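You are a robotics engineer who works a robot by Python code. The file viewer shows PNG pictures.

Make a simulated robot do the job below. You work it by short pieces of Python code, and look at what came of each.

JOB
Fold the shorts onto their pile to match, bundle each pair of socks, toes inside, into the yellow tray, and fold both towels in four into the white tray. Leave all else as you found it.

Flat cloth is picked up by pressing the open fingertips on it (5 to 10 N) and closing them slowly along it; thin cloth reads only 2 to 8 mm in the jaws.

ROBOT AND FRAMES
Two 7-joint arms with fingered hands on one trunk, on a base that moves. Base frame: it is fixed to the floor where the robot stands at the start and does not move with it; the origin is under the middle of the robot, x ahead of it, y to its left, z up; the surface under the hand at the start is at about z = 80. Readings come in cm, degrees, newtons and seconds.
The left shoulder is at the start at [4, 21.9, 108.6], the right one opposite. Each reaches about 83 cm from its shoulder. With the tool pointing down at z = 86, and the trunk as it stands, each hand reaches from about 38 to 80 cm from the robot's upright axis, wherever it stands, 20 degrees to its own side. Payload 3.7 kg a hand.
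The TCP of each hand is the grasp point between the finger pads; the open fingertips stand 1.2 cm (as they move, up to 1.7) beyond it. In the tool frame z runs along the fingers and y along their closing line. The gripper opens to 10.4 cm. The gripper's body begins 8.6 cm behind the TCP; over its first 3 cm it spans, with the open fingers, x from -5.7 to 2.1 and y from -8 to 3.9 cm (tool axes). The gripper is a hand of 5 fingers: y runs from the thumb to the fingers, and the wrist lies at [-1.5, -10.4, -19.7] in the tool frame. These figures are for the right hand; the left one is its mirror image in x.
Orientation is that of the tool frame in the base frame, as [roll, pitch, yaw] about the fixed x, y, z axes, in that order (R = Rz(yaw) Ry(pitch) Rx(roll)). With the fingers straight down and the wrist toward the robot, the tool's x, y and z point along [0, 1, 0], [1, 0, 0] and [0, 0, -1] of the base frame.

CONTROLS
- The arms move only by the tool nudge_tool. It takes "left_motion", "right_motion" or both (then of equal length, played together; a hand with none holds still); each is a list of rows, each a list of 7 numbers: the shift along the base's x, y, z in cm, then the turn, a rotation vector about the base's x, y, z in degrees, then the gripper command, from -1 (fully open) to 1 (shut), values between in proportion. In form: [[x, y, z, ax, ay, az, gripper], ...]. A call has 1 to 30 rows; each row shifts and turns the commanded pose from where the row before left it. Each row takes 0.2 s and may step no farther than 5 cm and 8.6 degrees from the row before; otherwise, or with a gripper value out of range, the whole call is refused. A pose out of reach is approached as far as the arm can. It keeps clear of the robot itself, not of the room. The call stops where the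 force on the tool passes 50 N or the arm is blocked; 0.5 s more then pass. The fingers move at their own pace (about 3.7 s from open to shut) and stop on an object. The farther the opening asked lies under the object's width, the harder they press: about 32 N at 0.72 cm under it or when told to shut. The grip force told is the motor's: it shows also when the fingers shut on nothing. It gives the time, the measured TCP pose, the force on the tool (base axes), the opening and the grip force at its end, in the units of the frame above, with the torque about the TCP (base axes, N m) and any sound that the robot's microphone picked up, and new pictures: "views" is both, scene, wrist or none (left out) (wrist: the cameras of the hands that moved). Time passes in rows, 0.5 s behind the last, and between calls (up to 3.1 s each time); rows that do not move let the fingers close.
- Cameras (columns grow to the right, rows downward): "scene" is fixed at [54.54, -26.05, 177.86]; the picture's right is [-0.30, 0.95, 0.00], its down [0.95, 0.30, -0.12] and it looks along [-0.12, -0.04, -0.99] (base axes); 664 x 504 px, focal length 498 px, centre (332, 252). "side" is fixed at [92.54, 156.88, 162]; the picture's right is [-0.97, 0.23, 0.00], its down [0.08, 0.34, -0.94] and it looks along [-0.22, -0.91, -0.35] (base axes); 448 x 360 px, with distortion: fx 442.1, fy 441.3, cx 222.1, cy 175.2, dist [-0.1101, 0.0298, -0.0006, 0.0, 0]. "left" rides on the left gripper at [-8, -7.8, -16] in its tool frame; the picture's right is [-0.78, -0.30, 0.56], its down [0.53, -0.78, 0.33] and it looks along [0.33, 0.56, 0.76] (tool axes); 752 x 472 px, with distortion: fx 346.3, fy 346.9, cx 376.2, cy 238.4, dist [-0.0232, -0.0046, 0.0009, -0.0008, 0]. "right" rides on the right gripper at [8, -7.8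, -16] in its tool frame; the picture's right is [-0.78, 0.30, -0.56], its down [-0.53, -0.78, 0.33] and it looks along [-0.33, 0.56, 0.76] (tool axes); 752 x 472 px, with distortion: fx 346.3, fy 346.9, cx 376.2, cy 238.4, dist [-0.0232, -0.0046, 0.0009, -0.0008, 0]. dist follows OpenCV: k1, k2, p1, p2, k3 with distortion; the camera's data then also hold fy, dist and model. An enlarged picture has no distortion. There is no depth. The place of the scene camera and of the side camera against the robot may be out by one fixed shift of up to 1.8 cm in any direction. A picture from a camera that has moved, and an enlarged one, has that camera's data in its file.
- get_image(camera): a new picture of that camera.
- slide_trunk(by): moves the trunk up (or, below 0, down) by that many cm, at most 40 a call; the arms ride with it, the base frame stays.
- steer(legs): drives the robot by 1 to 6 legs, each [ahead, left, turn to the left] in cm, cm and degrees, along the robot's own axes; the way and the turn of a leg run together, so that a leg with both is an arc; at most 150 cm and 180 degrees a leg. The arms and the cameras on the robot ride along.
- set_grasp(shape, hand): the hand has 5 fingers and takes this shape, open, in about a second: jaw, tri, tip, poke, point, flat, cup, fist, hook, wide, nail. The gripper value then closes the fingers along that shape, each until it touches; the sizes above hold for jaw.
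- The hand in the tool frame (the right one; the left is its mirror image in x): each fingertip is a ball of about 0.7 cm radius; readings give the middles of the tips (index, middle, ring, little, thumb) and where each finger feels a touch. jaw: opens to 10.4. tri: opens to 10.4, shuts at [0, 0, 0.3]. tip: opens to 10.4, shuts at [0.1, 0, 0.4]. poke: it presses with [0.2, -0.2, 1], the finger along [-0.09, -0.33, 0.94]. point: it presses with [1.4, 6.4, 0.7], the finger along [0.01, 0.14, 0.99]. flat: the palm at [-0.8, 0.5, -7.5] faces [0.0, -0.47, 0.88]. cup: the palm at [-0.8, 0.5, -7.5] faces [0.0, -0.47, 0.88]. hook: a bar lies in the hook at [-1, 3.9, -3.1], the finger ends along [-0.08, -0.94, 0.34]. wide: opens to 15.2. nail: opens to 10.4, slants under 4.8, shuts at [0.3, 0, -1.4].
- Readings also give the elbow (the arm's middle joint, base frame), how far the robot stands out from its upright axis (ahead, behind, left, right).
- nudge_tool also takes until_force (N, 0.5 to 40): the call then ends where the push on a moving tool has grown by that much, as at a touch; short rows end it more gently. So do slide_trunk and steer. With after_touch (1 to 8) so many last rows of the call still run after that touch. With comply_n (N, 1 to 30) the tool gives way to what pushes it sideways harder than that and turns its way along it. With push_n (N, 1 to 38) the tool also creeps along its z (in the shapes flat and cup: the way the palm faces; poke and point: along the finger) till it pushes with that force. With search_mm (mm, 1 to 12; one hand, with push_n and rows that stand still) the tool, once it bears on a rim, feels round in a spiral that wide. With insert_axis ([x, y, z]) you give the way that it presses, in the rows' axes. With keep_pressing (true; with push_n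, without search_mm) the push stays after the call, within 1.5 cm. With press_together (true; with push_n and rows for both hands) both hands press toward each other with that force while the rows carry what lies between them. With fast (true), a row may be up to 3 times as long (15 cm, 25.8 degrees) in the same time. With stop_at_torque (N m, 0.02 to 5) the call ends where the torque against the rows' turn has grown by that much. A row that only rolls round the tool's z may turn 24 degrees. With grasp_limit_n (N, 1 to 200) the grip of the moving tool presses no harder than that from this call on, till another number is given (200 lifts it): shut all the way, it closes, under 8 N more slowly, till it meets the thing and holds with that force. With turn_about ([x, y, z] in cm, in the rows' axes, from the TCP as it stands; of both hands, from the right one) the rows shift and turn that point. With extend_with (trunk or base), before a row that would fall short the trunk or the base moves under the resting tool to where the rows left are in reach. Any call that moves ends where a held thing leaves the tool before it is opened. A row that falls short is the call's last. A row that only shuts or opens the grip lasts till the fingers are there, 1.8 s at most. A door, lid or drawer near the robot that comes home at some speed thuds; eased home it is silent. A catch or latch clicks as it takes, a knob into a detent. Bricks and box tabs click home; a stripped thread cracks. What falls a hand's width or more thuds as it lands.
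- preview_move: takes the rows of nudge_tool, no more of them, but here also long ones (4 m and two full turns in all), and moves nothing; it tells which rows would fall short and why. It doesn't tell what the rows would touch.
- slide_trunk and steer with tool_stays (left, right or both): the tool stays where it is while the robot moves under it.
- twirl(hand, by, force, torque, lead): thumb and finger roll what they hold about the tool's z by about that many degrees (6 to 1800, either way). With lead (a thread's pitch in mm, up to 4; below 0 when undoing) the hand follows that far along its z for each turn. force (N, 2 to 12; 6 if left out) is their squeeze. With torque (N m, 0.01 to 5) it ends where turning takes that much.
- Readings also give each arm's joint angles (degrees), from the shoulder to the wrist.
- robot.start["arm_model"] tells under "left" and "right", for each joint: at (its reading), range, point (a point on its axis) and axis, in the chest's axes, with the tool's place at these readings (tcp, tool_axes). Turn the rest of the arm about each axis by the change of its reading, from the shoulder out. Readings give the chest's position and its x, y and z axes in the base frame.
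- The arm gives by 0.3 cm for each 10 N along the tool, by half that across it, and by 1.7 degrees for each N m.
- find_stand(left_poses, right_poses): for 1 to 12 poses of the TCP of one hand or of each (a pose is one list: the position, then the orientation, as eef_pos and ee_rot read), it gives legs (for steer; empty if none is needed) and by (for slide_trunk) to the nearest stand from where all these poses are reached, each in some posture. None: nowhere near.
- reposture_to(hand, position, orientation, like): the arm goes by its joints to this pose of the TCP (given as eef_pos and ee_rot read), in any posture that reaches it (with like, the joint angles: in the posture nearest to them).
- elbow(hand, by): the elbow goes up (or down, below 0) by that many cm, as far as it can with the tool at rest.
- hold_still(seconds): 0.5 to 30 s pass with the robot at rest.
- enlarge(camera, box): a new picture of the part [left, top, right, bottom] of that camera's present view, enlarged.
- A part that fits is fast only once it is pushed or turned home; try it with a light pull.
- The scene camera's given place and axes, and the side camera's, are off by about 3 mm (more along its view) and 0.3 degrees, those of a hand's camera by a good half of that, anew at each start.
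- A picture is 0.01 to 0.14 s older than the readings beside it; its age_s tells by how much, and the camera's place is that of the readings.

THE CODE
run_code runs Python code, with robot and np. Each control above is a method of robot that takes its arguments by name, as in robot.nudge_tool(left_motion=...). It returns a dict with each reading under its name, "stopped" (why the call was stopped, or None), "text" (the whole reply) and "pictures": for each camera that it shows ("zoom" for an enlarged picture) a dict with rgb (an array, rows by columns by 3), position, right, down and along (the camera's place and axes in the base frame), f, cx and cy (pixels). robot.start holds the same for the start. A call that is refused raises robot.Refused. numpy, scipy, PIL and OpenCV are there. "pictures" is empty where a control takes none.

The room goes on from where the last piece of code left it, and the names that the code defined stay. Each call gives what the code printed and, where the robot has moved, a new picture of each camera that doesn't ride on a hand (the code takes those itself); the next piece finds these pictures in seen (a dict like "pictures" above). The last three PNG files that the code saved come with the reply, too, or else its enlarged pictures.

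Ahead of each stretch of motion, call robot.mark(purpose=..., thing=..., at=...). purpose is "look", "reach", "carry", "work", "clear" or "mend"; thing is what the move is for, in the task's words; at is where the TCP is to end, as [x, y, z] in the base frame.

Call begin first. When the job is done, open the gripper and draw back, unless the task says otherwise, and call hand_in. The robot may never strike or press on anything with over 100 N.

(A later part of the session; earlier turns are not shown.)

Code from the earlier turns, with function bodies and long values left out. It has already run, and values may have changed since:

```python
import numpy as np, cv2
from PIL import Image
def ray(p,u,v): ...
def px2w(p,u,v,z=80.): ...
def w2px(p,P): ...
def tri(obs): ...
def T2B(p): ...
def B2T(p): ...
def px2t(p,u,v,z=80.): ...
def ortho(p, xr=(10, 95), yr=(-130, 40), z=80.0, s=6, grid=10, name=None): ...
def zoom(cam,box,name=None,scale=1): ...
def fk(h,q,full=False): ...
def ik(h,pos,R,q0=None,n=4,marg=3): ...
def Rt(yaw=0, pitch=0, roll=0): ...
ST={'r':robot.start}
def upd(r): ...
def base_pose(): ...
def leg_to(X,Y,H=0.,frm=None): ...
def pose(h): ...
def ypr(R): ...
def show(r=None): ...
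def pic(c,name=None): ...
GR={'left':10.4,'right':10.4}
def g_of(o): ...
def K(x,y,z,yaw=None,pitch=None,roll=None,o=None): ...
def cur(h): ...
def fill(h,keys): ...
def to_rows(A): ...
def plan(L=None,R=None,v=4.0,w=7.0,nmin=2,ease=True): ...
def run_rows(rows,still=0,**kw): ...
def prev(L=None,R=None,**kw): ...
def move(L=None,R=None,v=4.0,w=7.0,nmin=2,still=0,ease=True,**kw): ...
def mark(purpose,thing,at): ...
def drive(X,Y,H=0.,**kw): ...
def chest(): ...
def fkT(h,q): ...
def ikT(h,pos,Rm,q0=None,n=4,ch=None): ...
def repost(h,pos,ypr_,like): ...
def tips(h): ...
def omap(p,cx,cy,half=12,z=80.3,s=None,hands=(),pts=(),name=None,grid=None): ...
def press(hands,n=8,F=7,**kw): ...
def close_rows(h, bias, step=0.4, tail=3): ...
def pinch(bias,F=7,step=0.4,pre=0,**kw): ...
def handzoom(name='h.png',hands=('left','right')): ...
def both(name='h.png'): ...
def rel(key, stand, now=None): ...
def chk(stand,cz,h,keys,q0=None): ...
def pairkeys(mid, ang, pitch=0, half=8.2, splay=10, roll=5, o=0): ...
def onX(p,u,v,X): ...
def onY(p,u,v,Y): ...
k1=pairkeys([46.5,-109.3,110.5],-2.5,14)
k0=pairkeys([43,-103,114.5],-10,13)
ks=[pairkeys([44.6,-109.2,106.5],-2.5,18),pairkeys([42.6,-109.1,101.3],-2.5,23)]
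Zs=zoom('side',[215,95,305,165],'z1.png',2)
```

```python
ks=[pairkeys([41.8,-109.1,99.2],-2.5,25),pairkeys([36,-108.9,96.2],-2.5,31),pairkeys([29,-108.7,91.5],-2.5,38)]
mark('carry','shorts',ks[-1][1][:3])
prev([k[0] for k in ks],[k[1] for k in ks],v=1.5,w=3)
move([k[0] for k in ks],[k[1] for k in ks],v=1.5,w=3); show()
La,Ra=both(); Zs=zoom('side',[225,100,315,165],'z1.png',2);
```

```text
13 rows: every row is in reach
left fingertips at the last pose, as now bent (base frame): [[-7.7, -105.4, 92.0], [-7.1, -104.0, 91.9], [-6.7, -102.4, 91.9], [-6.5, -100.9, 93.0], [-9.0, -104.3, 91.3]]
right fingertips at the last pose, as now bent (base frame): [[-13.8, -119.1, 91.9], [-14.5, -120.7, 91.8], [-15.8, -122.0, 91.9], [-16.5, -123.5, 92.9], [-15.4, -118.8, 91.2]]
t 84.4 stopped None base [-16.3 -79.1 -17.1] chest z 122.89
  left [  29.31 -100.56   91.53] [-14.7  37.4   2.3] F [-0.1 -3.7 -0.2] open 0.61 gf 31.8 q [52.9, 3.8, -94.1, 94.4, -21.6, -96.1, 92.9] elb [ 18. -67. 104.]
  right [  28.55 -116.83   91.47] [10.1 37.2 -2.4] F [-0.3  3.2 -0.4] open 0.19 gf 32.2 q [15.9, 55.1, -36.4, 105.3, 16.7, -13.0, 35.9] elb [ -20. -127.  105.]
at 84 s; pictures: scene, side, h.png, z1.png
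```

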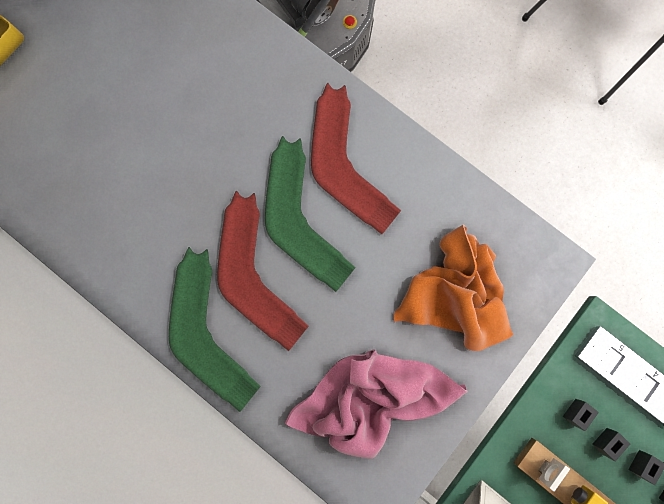

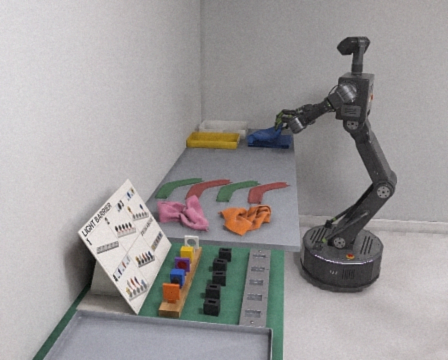

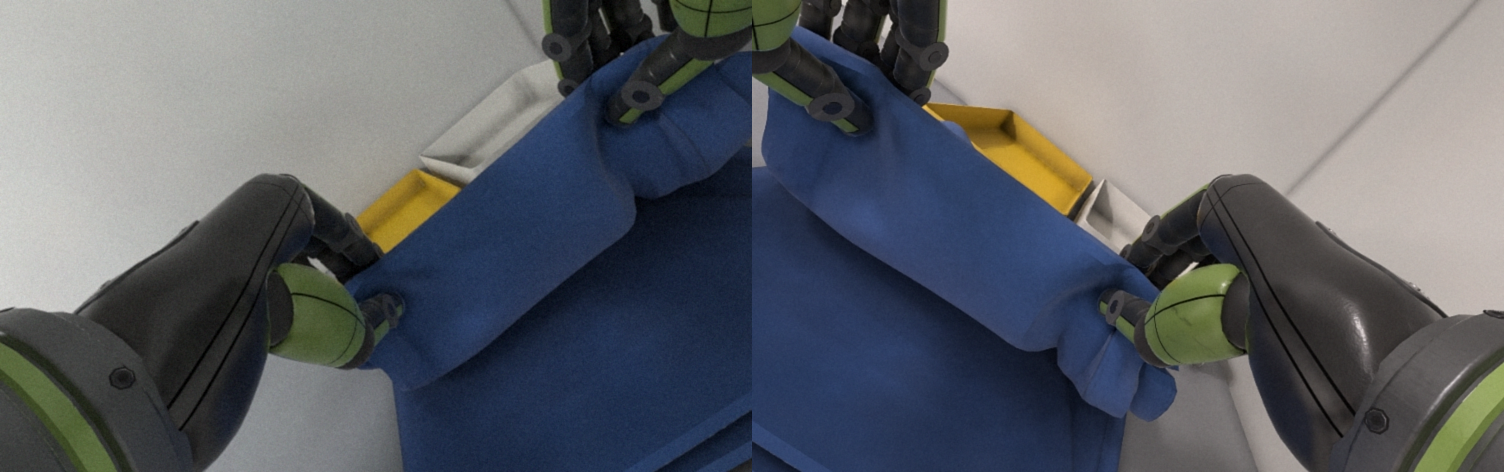

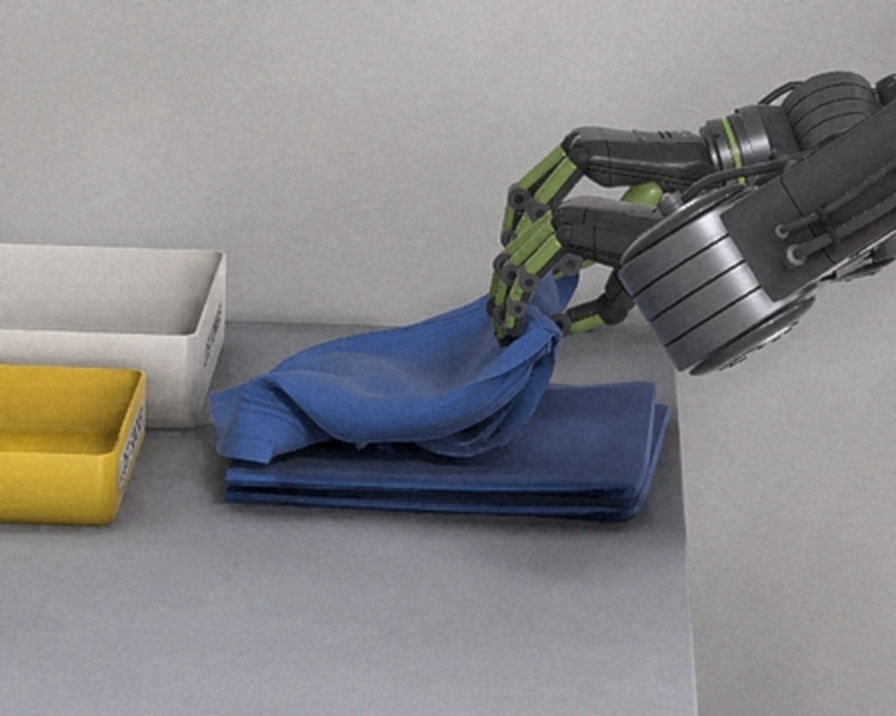

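```python
print([px2t(Zs,u/2,v/2,82.6).round(1) for u,v in [(265,462),(220,455),(212,398),(228,478),(635,492),(653,383)]])
ks=[pairkeys([26,-108.3,89],-2.5,40,half=7.95),pairkeys([23.3,-108.0,86.3],-2.5,42,half=7.95)]
mark('carry','shorts',ks[-1][1][:3])
prev([k[0] for k in ks],[k[1] for k in ks],v=1.2,w=3)
move([k[0] for k in ks],[k[1] for k in ks],v=1.2,w=3); show()
La,Ra=both(); Zs=zoom('side',[235,110,305,160],'z1.png',2.3);
```

```text
[array([ 46.9, -97.5,  82.6]), array([ 50. , -98.8,  82.6]), array([  51.7, -113. ,   82.6]), array([ 49.1, -93.4,  82.6]), array([ 22.9, -93.6,  82.6]), array([  21.3, -121.1,   82.6])]
8 rows: every row is in reach
left fingertips at the last pose, as now bent (base frame): [[-12.8, -102.9, 86.8], [-12.3, -101.6, 86.8], [-11.8, -99.9, 86.8], [-11.7, -98.3, 87.9], [-14.1, -101.8, 86.0]]
right fingertips at the last pose, as now bent (base frame): [[-18.7, -116.2, 86.7], [-19.5, -117.9, 86.7], [-20.7, -119.2, 86.8], [-21.6, -120.5, 87.8], [-20.3, -115.9, 85.9]]
t 86.6 stopped None base [-16.3 -79.1 -17.1] chest z 122.86
  left [ 23.72 -99.95  86.3 ] [-16.1  40.9   4.1] F [ 0.7 -1.6  0.1] open 0.54 gf 32.0 q [45.6, 0.4, -102.5, 90.4, -31.1, -100.7, 98.5] elb [ 15. -67. 100.]
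  right [  22.99 -116.     86.32] [10.8 41.3 -4.1] F [-0.2  1.2  0.1] open 0.18 gf 32.3 q [-6.3, 47.5, -20.8, 105.5, 5.3, -2.2, 32.6] elb [ -26. -123.  101.]
at 87 s; pictures: scene, side, h.png, z1.png
```

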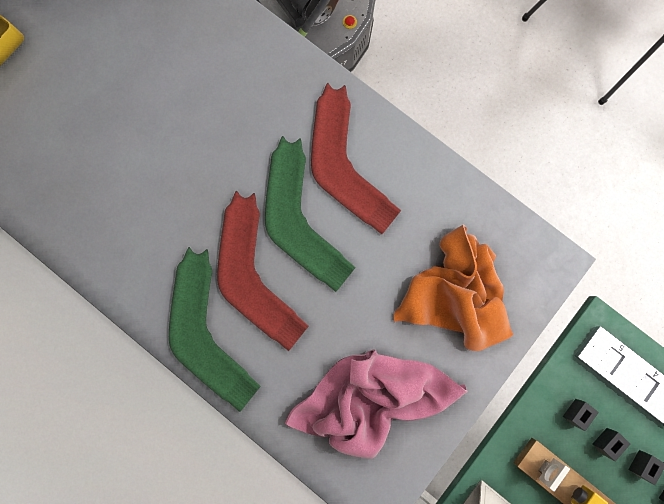

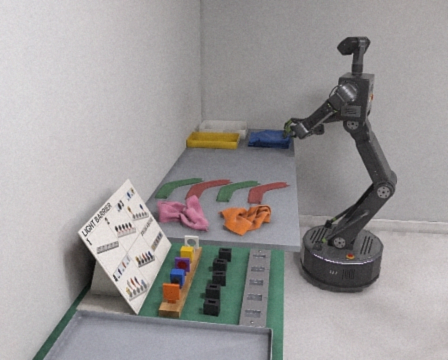

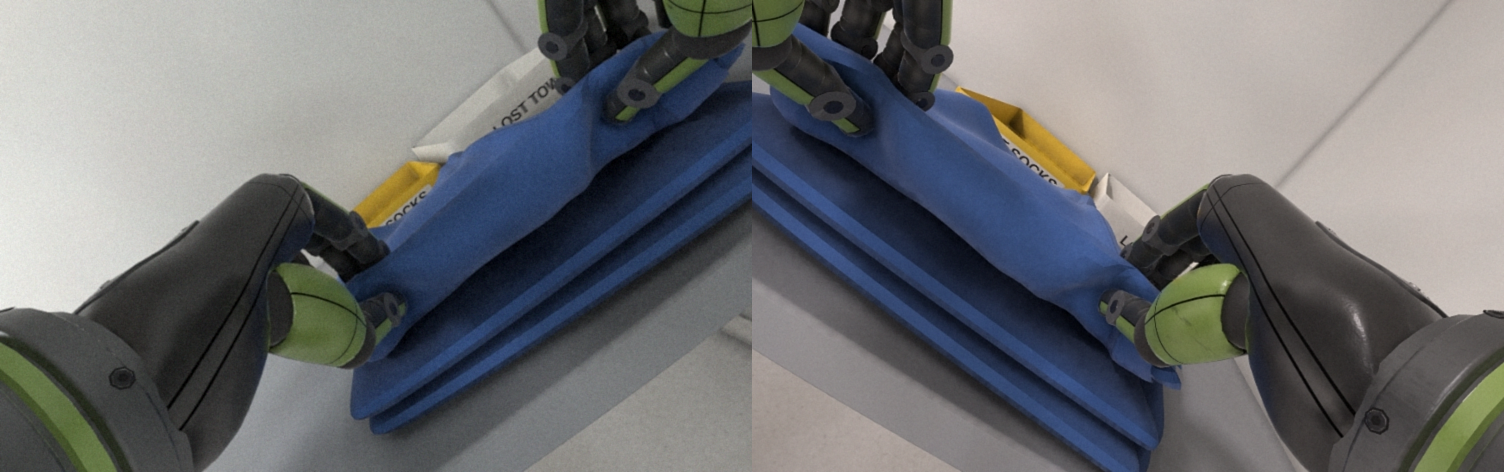

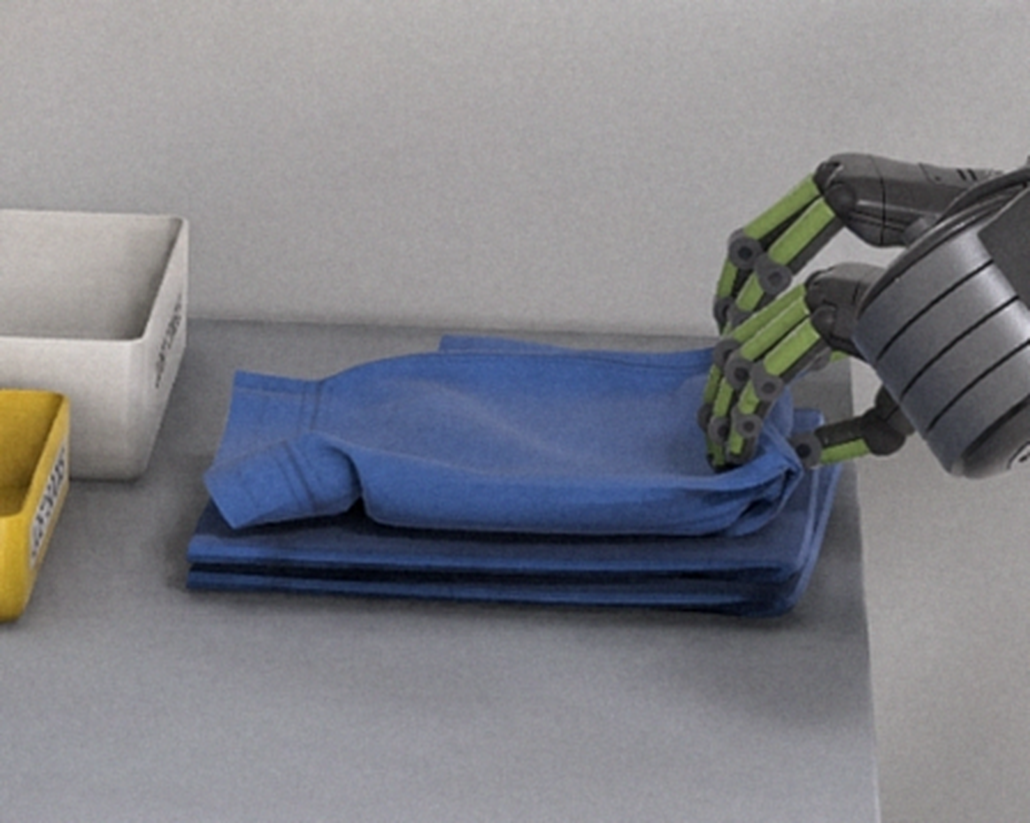

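```python
mark('clear','shorts',[22,-118,103])
GR['left']=GR['right']=4.5
r=run_rows({h:[[0,0,0,0,0,0,g_of(4.5)]] for h in ('left','right')})
Lk=[K(19.5,-99,90,-15,38,3),K(22,-88,97,-16,20,0),K(33,-72,100,-17,0,0)]
Rk=[K(19,-116.8,90,10,38,-3),K(20,-118,97,0,22,0),K(26,-118,103,-10,0,0)]
prev(Lk,Rk,v=3)
move(Lk,Rk,v=3); show()
Ra=pic('right','r1.png'); Zs=zoom('side',[235,110,305,160],'z1.png',2.3)
ortho(Ra,xr=(12,56),yr=(-132,-86),z=84,s=18,grid=5,name='o1.png');
```

```text
14 rows: every row is in reach
left fingertips at the last pose, as now bent (base frame): [[6.9, -81.4, 99.5], [7.9, -80.1, 99.5], [9.0, -78.8, 99.9], [10.1, -77.7, 101.1], [2.5, -77.2, 99.6]]
right fingertips at the last pose, as now bent (base frame): [[-15.4, -120.5, 102.6], [-16.3, -121.9, 102.6], [-17.1, -123.4, 103.0], [-17.8, -124.7, 104.2], [-20.9, -117.9, 102.7]]
t 92.2 stopped None base [-16.3 -79.1 -17.1] chest z 122.95
  left [ 33.08 -72.04  99.91] [-17.    0.4  -0.2] F [-0.3 -0.   0.3] open 4.5 gf 0.1 q [39.3, 47.3, -36.0, 127.9, 38.2, -95.3, 50.5] elb [ 15. -42. 107.]
  right [  26.07 -117.93  102.98] [-10.1  -0.   -0.1] F [-0.4  0.3  0. ] open 4.59 gf 0.1 q [49.3, 48.8, -36.1, 111.2, 49.3, -86.9, 33.6] elb [  -9. -128.  110.]
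at 92 s; pictures: scene, side, r1.png, z1.png, o1.png
```

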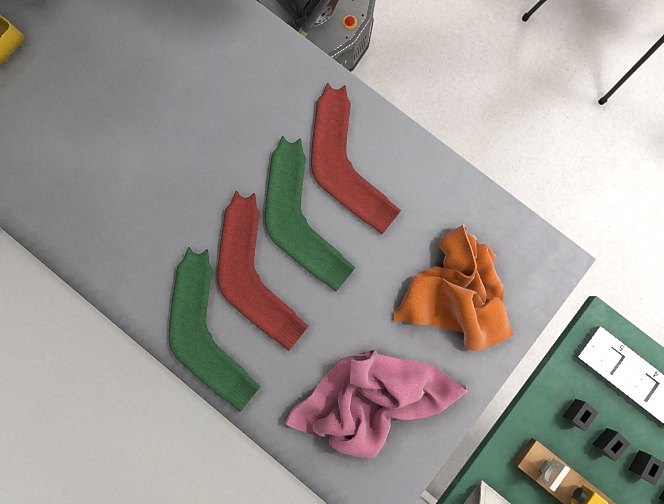

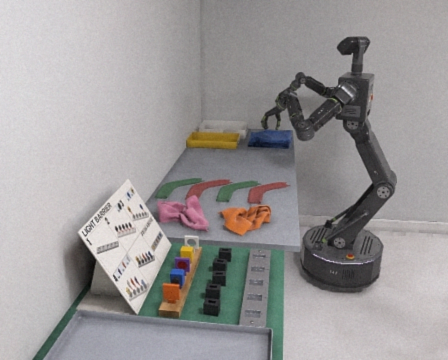

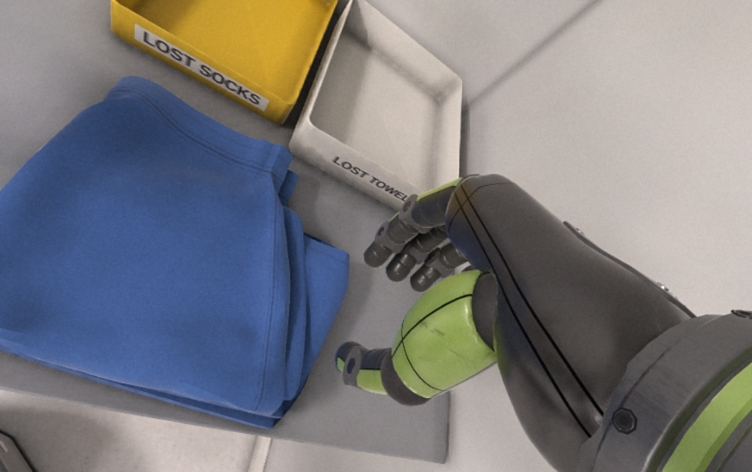

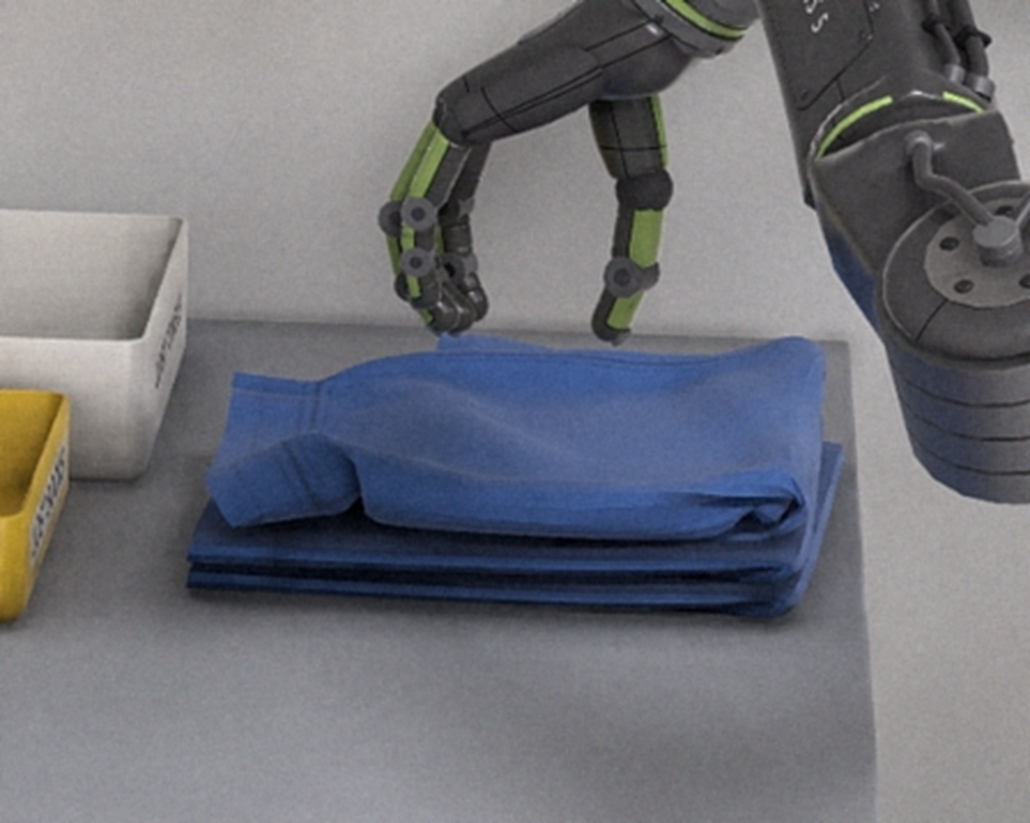

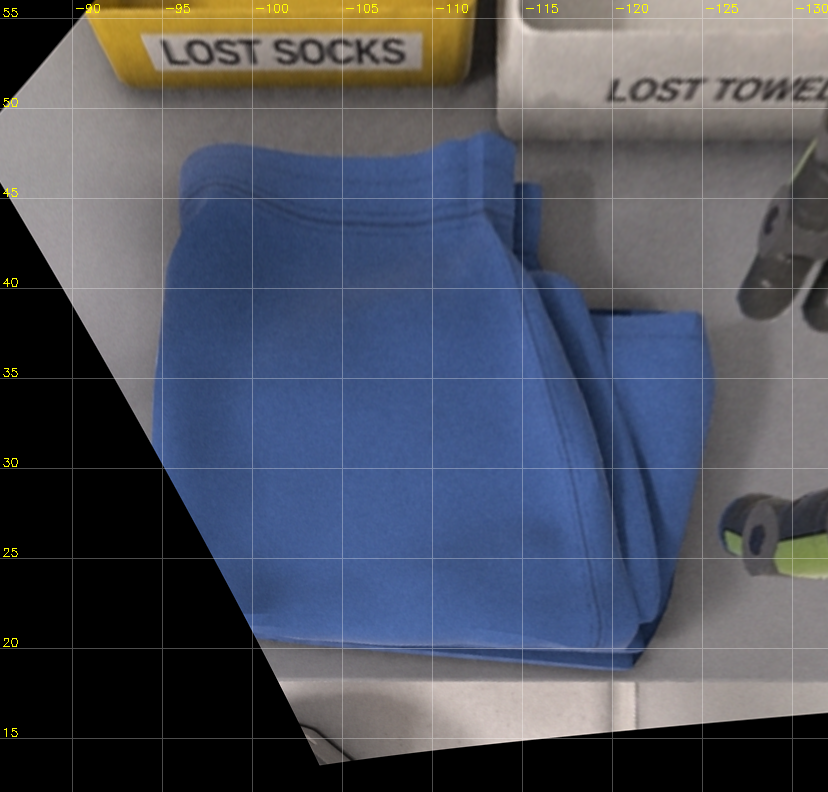

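```python
S3=pic('scene')
Zk=zoom('scene',[140,60,420,430])
omap(Zk,54,-20,34,z=80.4,s=14,name='o1.png',grid=5)
for st,cz in [((14,-14,-20),123),((14,-14,-20),112),((16,-12,-22),118)]:
    print(st,cz)
    chk(st,cz,'left',[[81.4,-10.5,81.5,-80,0,6]],[70,30,-50,60,75,-70,-20]); chk(st,cz,'right',[[70.2,-30.1,81.5,35,0,0]],[70,30,-50,60,75,-70,-20])
```

```text
(14, -14, -20) 123
left [81.4, -10.5, 81.5, -80, 0, 6] err 0.0 [ 53.  28. -46.  42.  83. -58. -69.] elb [ 52.  10. 107.]
right [70.2, -30.1, 81.5, 35, 0, 0] err 0.0 [ 55.   5. -64.  51.  62. -48. -20.] elb [ 35. -46. 106.]
(14, -14, -20) 112
left [81.4, -10.5, 81.5, -80, 0, 6] err 0.0 [ 59.  36. -48.  59.  82. -67. -54.] elb [ 53.  14. 100.]
right [70.2, -30.1, 81.5, 35, 0, 0] err 0.0 [ 66.  11. -68.  66.  66. -58.  -8.] elb [ 36. -50. 100.]
(16, -12, -22) 118
left [81.4, -10.5, 81.5, -80, 0, 6] err 0.0 [ 52.  37. -49.  62.  81. -59. -53.] elb [ 54.  16. 103.]
right [70.2, -30.1, 81.5, 35, 0, 0] err 0.0 [ 58.  11. -65.  64.  62. -54. -14.] elb [ 35. -48. 102.]
at 92 s; pictures: o1.png
```

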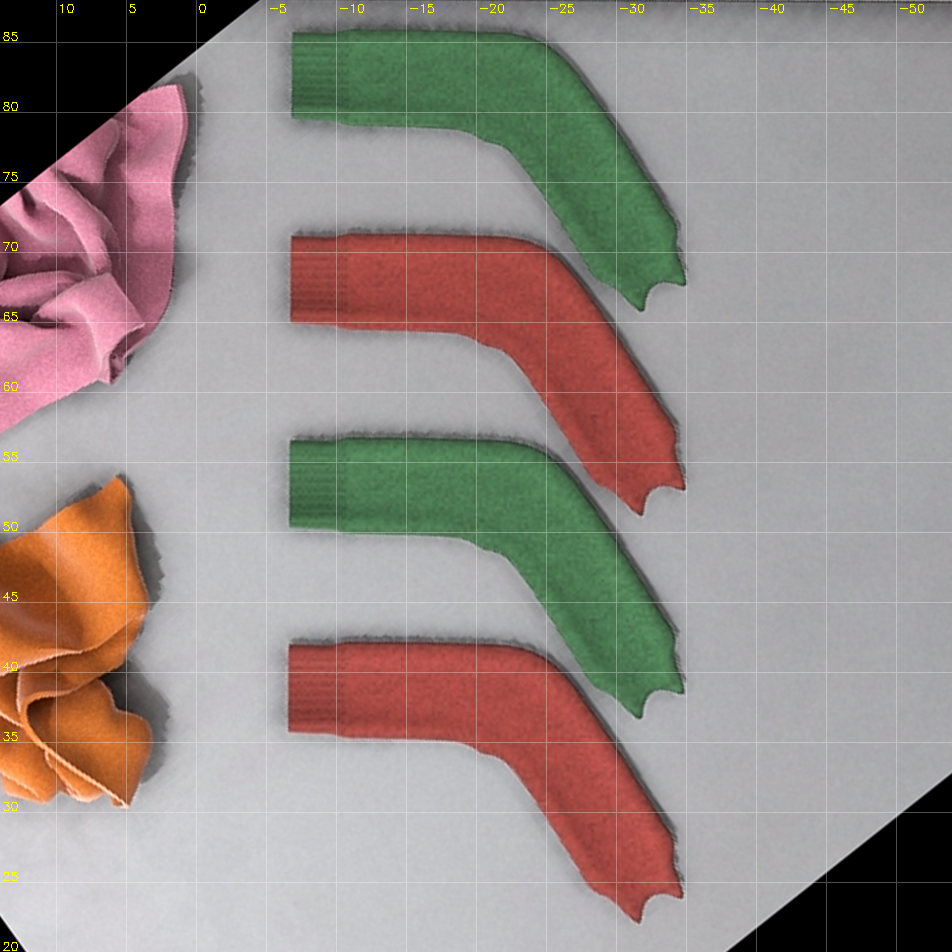

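```python
mark('reach','green sock',[81.3,-10.5,84])
drive(14,-14,-20); show()
GR['left']=GR['right']=4.5
Lk=[K(76,-9.5,93,-60,0,4),K(81.2,-10.4,84,-80,0,6)]; Rk=[K(66,-37,93,20,0,0),K(70.3,-30.2,84,35,0,0)]
prev(Lk,Rk)
```

```text
t 96.5 stopped None base [ 14.  -14.2 -19.9] chest z 122.94
  left [63.48 -9.71 99.91] [-20.    0.4  -0.1] F [-0.1 -0.   0.1] open 4.5 gf 0.0 q [39.4, 47.3, -36.1, 127.8, 38.0, -95.4, 50.5] elb [ 47.  21. 107.]
  right [ 54.05 -55.17 102.99] [-13.1   0.1   0. ] F [-0.1  0.1  0.3] open 4.59 gf 0.0 q [49.3, 48.8, -36.1, 111.3, 49.3, -86.8, 33.7] elb [ 19. -64. 110.]
11 rows: every row is in reach
left fingertips at the last pose, as now bent (base frame): [[71.0, -41.7, 83.5], [72.6, -42.0, 83.7], [74.2, -42.3, 84.3], [75.5, -42.8, 85.6], [72.7, -35.9, 83.7]]
right fingertips at the last pose, as now bent (base frame): [[57.5, -52.1, 83.6], [57.9, -53.8, 83.6], [58.3, -55.4, 84.0], [58.9, -56.8, 85.2], [51.7, -54.2, 83.7]]
at 96 s; pictures: scene, side
```

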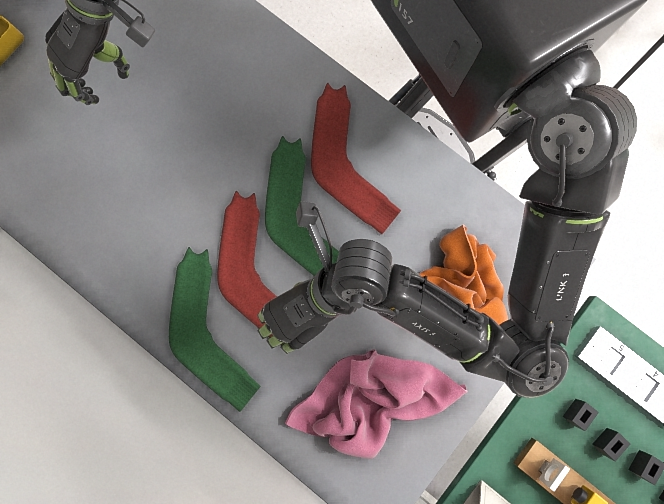

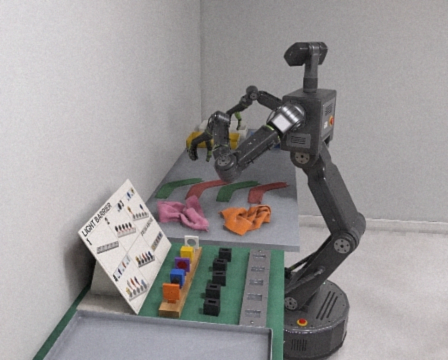

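```python
move(Lk,Rk,v=3.5); show()
La,Ra=both()
a=omap(La,80,-13,10,z=80.5,hands=['left']); b=omap(Ra,72,-29,10,z=80.5,hands=['right'])
Image.fromarray(np.hstack([a,b])).save('o1.png')
zoom('side',[140,130,230,210],'z1.png',2);
```

```text
t 100.1 stopped None base [ 14.  -14.2 -19.9] chest z 122.97
  left [ 81.34 -10.31  84.02] [-80.  -0.   6.] F [-0.7 -0.4  0.6] open 4.5 gf 0.1 q [51.3, 30.4, -40.4, 50.4, 77.7, -62.6, -63.7] elb [ 52.  12. 107.]
  right [ 70.3  -30.13  83.92] [35.3 -0.1 -0.1] F [-0.4  0.1  0. ] open 4.59 gf 0.0 q [53.3, 5.4, -56.3, 57.2, 55.1, -55.1, -18.6] elb [ 34. -46. 105.]
at 100 s; pictures: scene, side, h.png, o1.png, z1.png
```

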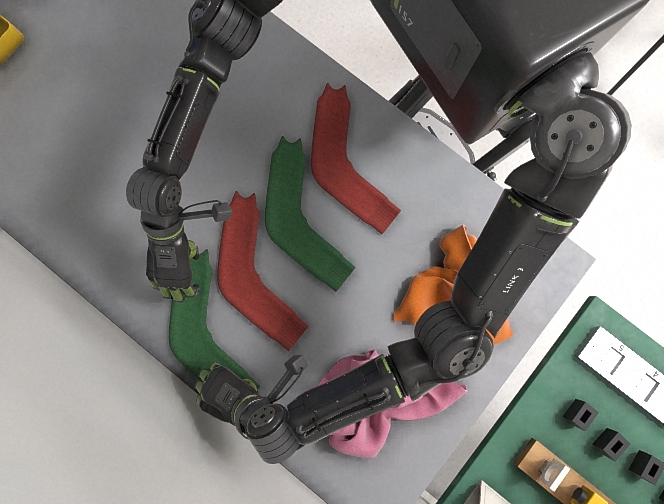

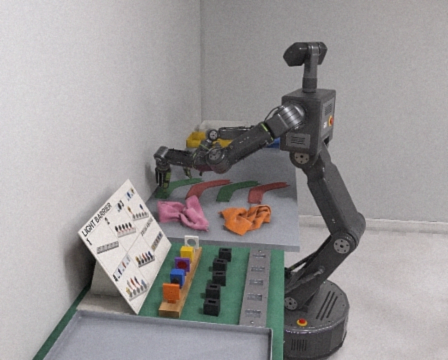

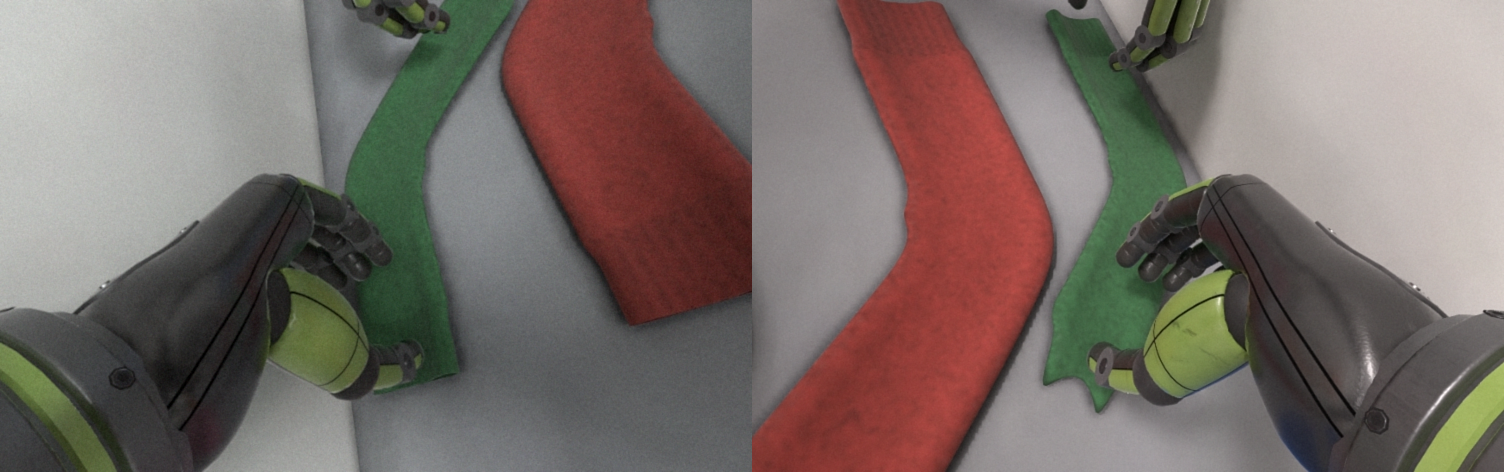

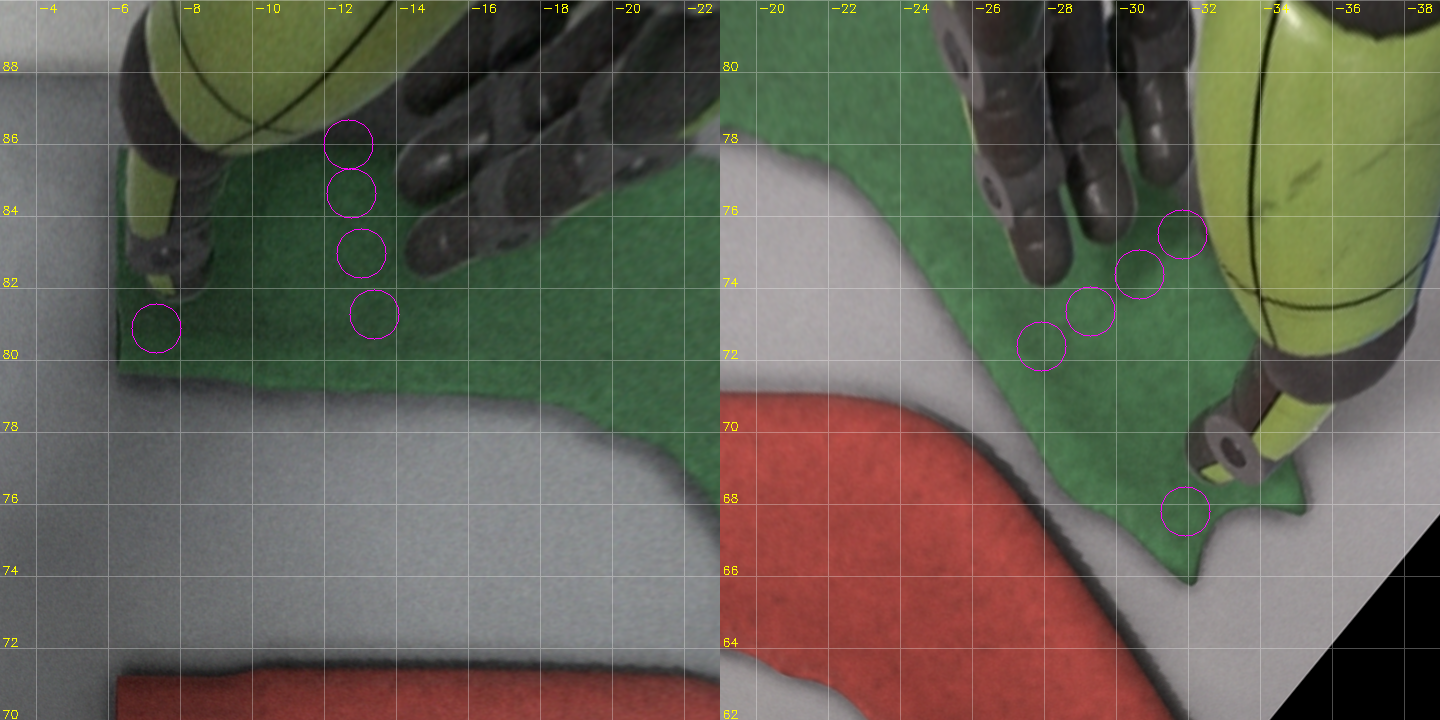

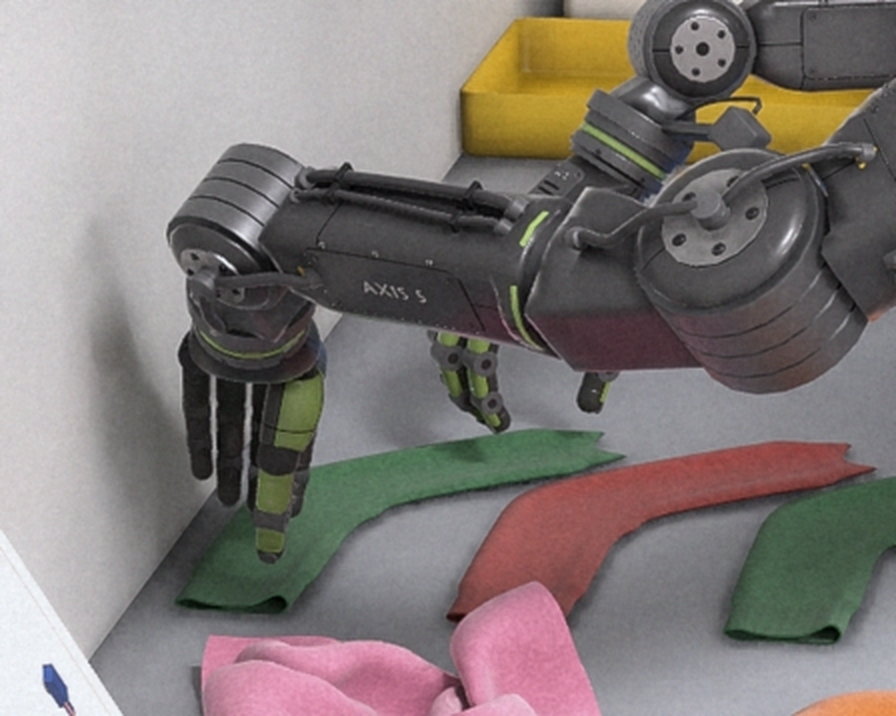

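```python
mark('reach','green sock',[81.8,-12.2,81.5])
move([K(81.8,-10.2,82.6,-80,1,5)],[K(70.5,-30.6,82.5,35,1,0)],nmin=2)
r=pinch({'left':-1,'right':-1},F=6,pre=5); show()
La,Ra=both(); zoom('side',[145,150,215,205],'z1.png',2);
```

```text
STOPPED: stopped in row 17 (right hand): the held thing left the tool; the commanded pose is now the measured one
t 105.2 stopped stopped in row 17 (right hand): the held thing left the tool; the commanded pose is now the measured one base [ 14.  -14.2 -19.9] chest z 122.96
  left [ 82.39 -12.28  81.43] [-80.    1.4   5.1] F [ 0.2 -0.8  3.1] open 0.43 gf 32.4 q [54.6, 23.1, -39.1, 35.1, 79.3, -60.3, -73.0] elb [ 53.   7. 107.]
  right [ 72.22 -29.48  81.33] [34.8  1.1 -0.2] F [-1.6 -0.4  6.5] open 0.0 gf 0.0 q [54.1, -0.4, -55.1, 44.1, 57.3, -48.9, -26.1] elb [ 36. -43. 105.]
at 106 s; pictures: scene, side, h.png, z1.png
```

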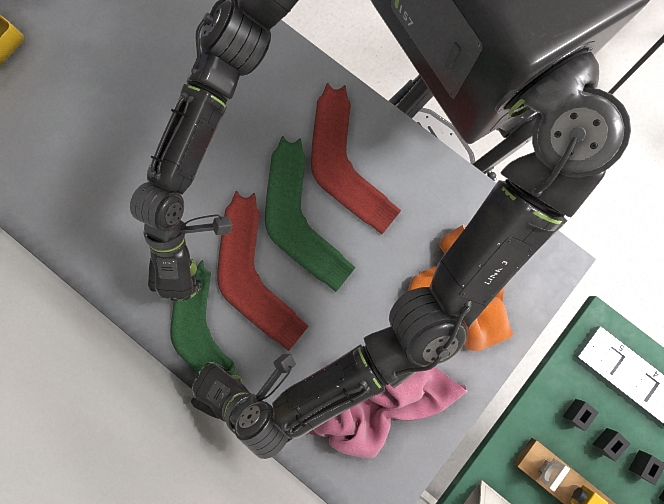

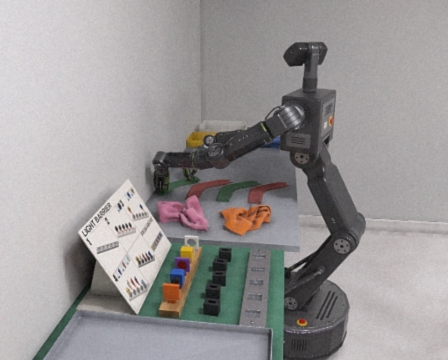

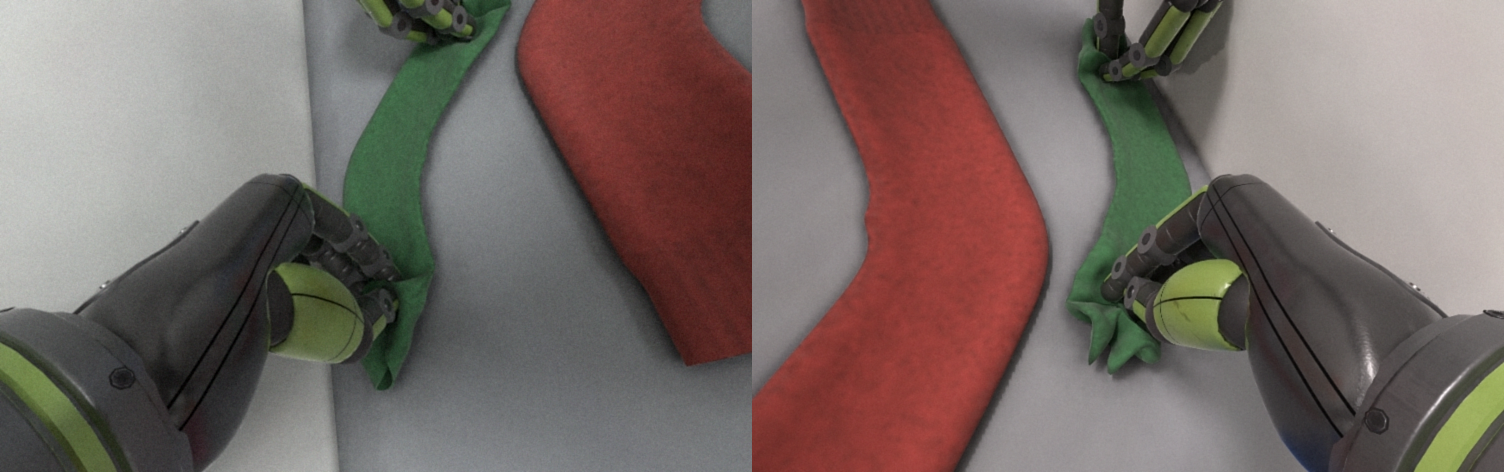

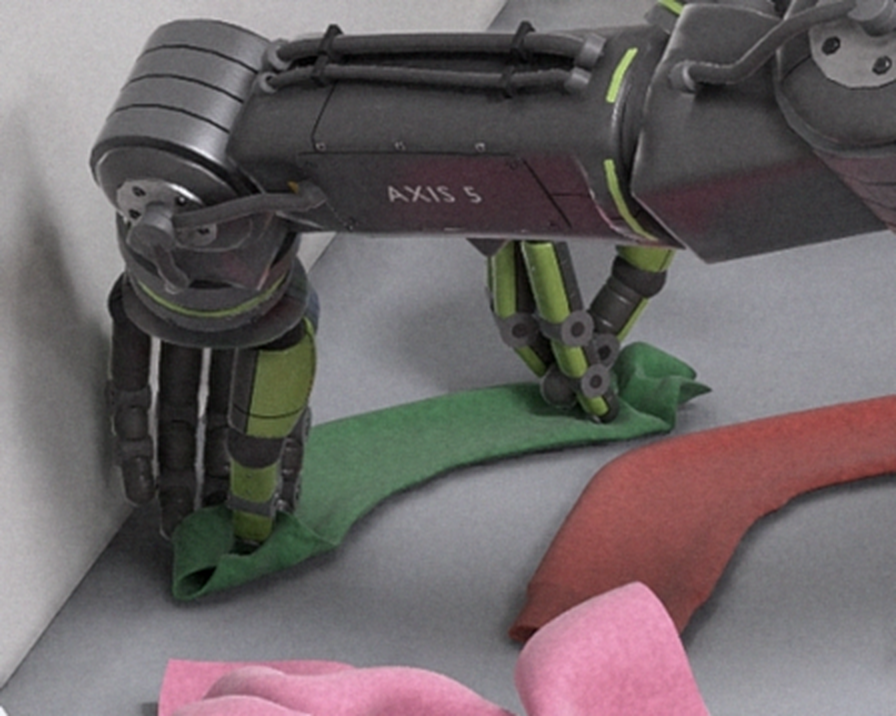

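```python
print(ST['r']['left_fingertips'],ST['r']['right_fingertips'])
a=omap(La,80,-13,8,z=81,hands=['left']); b=omap(Ra,71,-30,8,z=81,hands=['right'])
Image.fromarray(np.hstack([a,b])).save('o1.png'); handzoom()
```

```text
[[-0.58, 1.04, 0.46], [1.18, 0.82, 0.18], [2.8, 0.47, 0.0], [4.14, 0.73, -1.28], [-0.07, 0.1, -0.17]] [[0.65, 0.44, 0.4], [-1.22, 0.43, 0.31], [-2.74, 0.13, -0.09], [-4.37, 0.38, -1.2], [-0.09, 1.2, -0.41]]
at 108 s; pictures: o1.png, h.png
```

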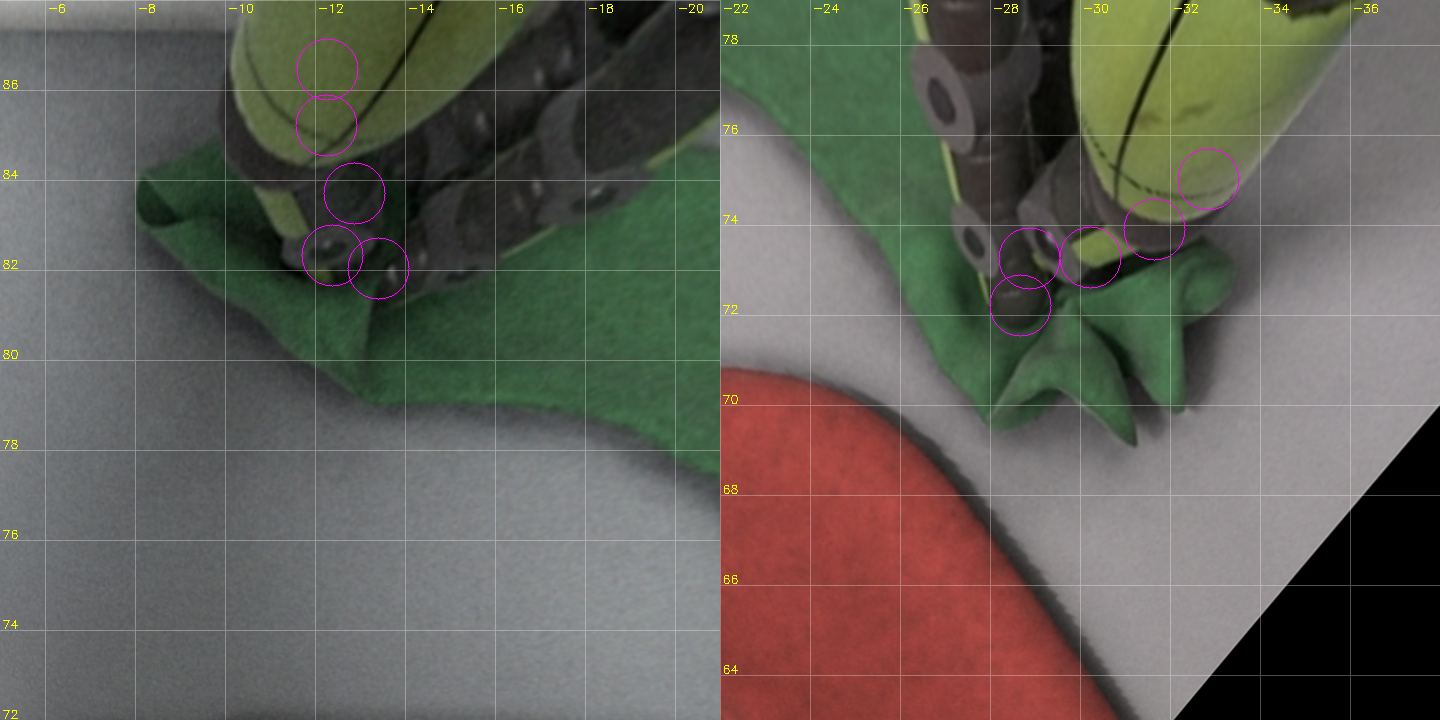

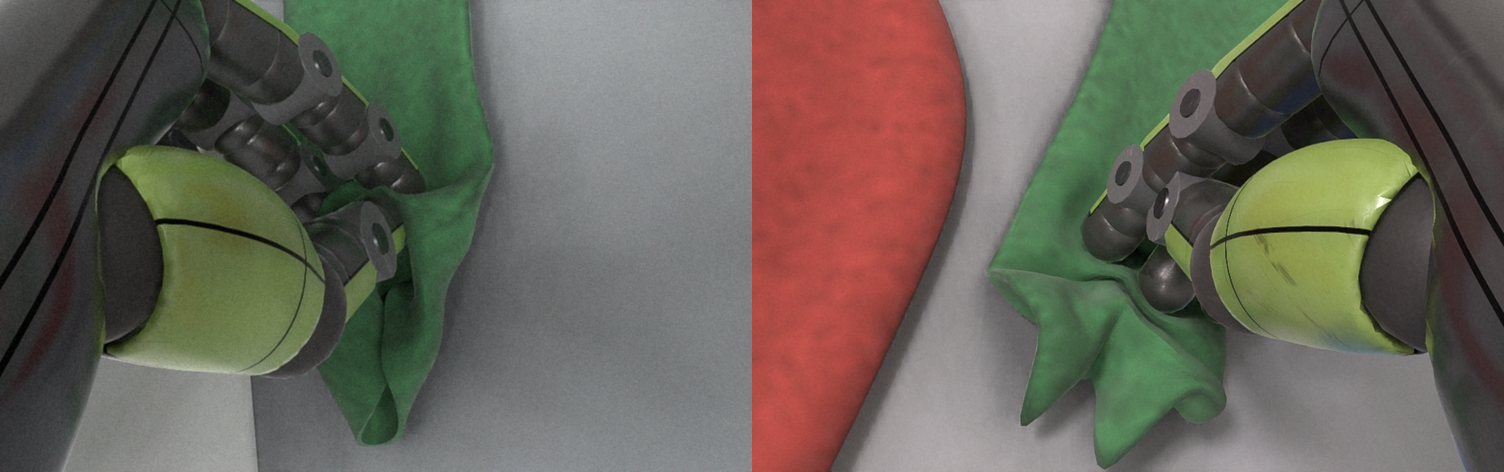

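```python
mark('mend','green sock',[71.8,-29.9,81.4])
GR['right']=5.5
move(None,[K(72.1,-29.6,83.8,35,1,0),K(71.3,-30.3,84.2,35,2,0)],nmin=9,ease=False)
Ra=pic('right'); b=omap(Ra,71,-30,8,z=80.8,hands=['right'],name='o1.png'); show()
```

```text
t 110.3 stopped None base [ 14.  -14.2 -19.9] chest z 122.95
  left [ 82.45 -12.33  81.53] [-80.    1.4   5.1] F [-0.7  0.2  4.2] open 0.18 gf 32.1 q [54.7, 23.2, -39.1, 35.2, 79.3, -60.4, -73.0] elb [ 53.   7. 107.]
  right [ 71.23 -30.28  83.93] [34.8  1.6 -0.1] F [-0.4  0.2  0.1] open 5.42 gf 0.0 q [53.3, 4.4, -54.8, 54.7, 55.6, -53.1, -20.8] elb [ 34. -46. 105.]
at 110 s; pictures: scene, side, o1.png
```

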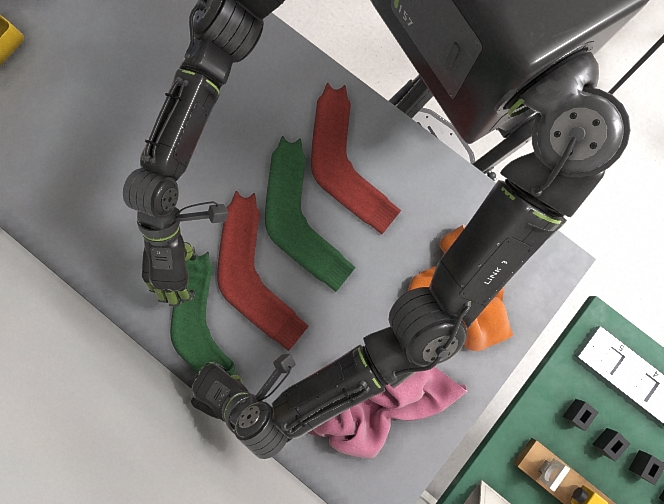

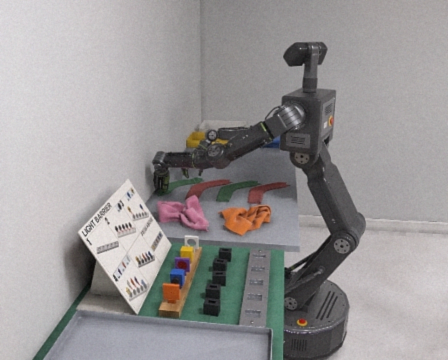

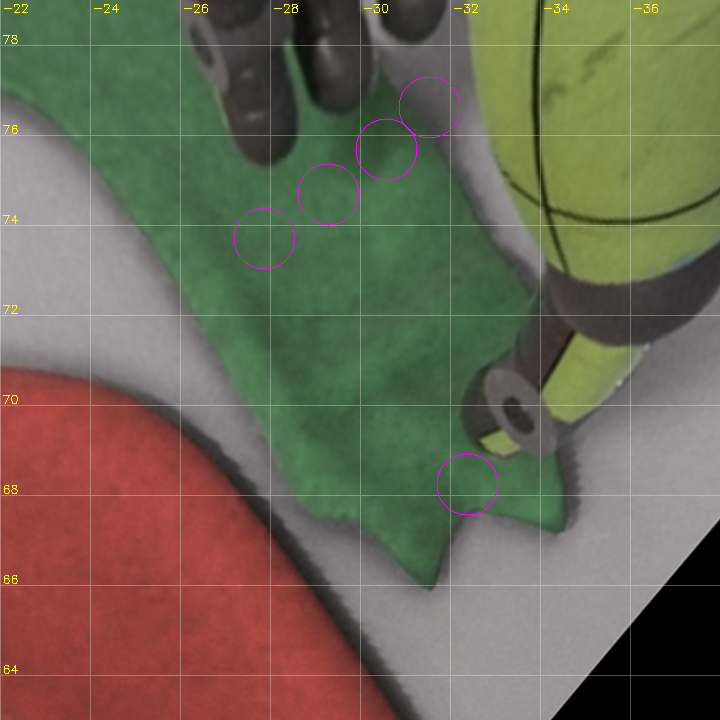

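```python
GR['right']=6.0
move(None,[K(72.2,-29.8,82.5,35,3,0)],nmin=2)
r=pinch({'right':-0.6},F=7,pre=6,grasp_limit_n=12); show(); print(r['right_fingertips'])
handzoom()
```

```text
t 116.7 stopped None base [ 14.  -14.2 -19.9] chest z 122.96
  left [ 82.4  -12.35  81.54] [-80.    1.4   5.1] F [-0.2 -0.2  3.5] open 0.18 gf 31.6 q [54.8, 23.0, -39.1, 34.9, 79.3, -60.3, -73.1] elb [ 53.   7. 107.]
  right [ 73.75 -28.76  81.21] [35.4  3.6 -0.1] F [-1.5 -0.3  7.7] open 1.1 gf 11.9 q [55.3, -3.8, -52.7, 36.8, 60.5, -45.6, -33.0] elb [ 37. -42. 106.]
[[0.6, 1.14, 0.23], [-1.07, 1.23, 0.36], [-2.68, 0.87, -0.01], [-4.2, 1.07, -1.25], [0.13, -0.47, 0.09]]
at 117 s; pictures: scene, side, h.png
```

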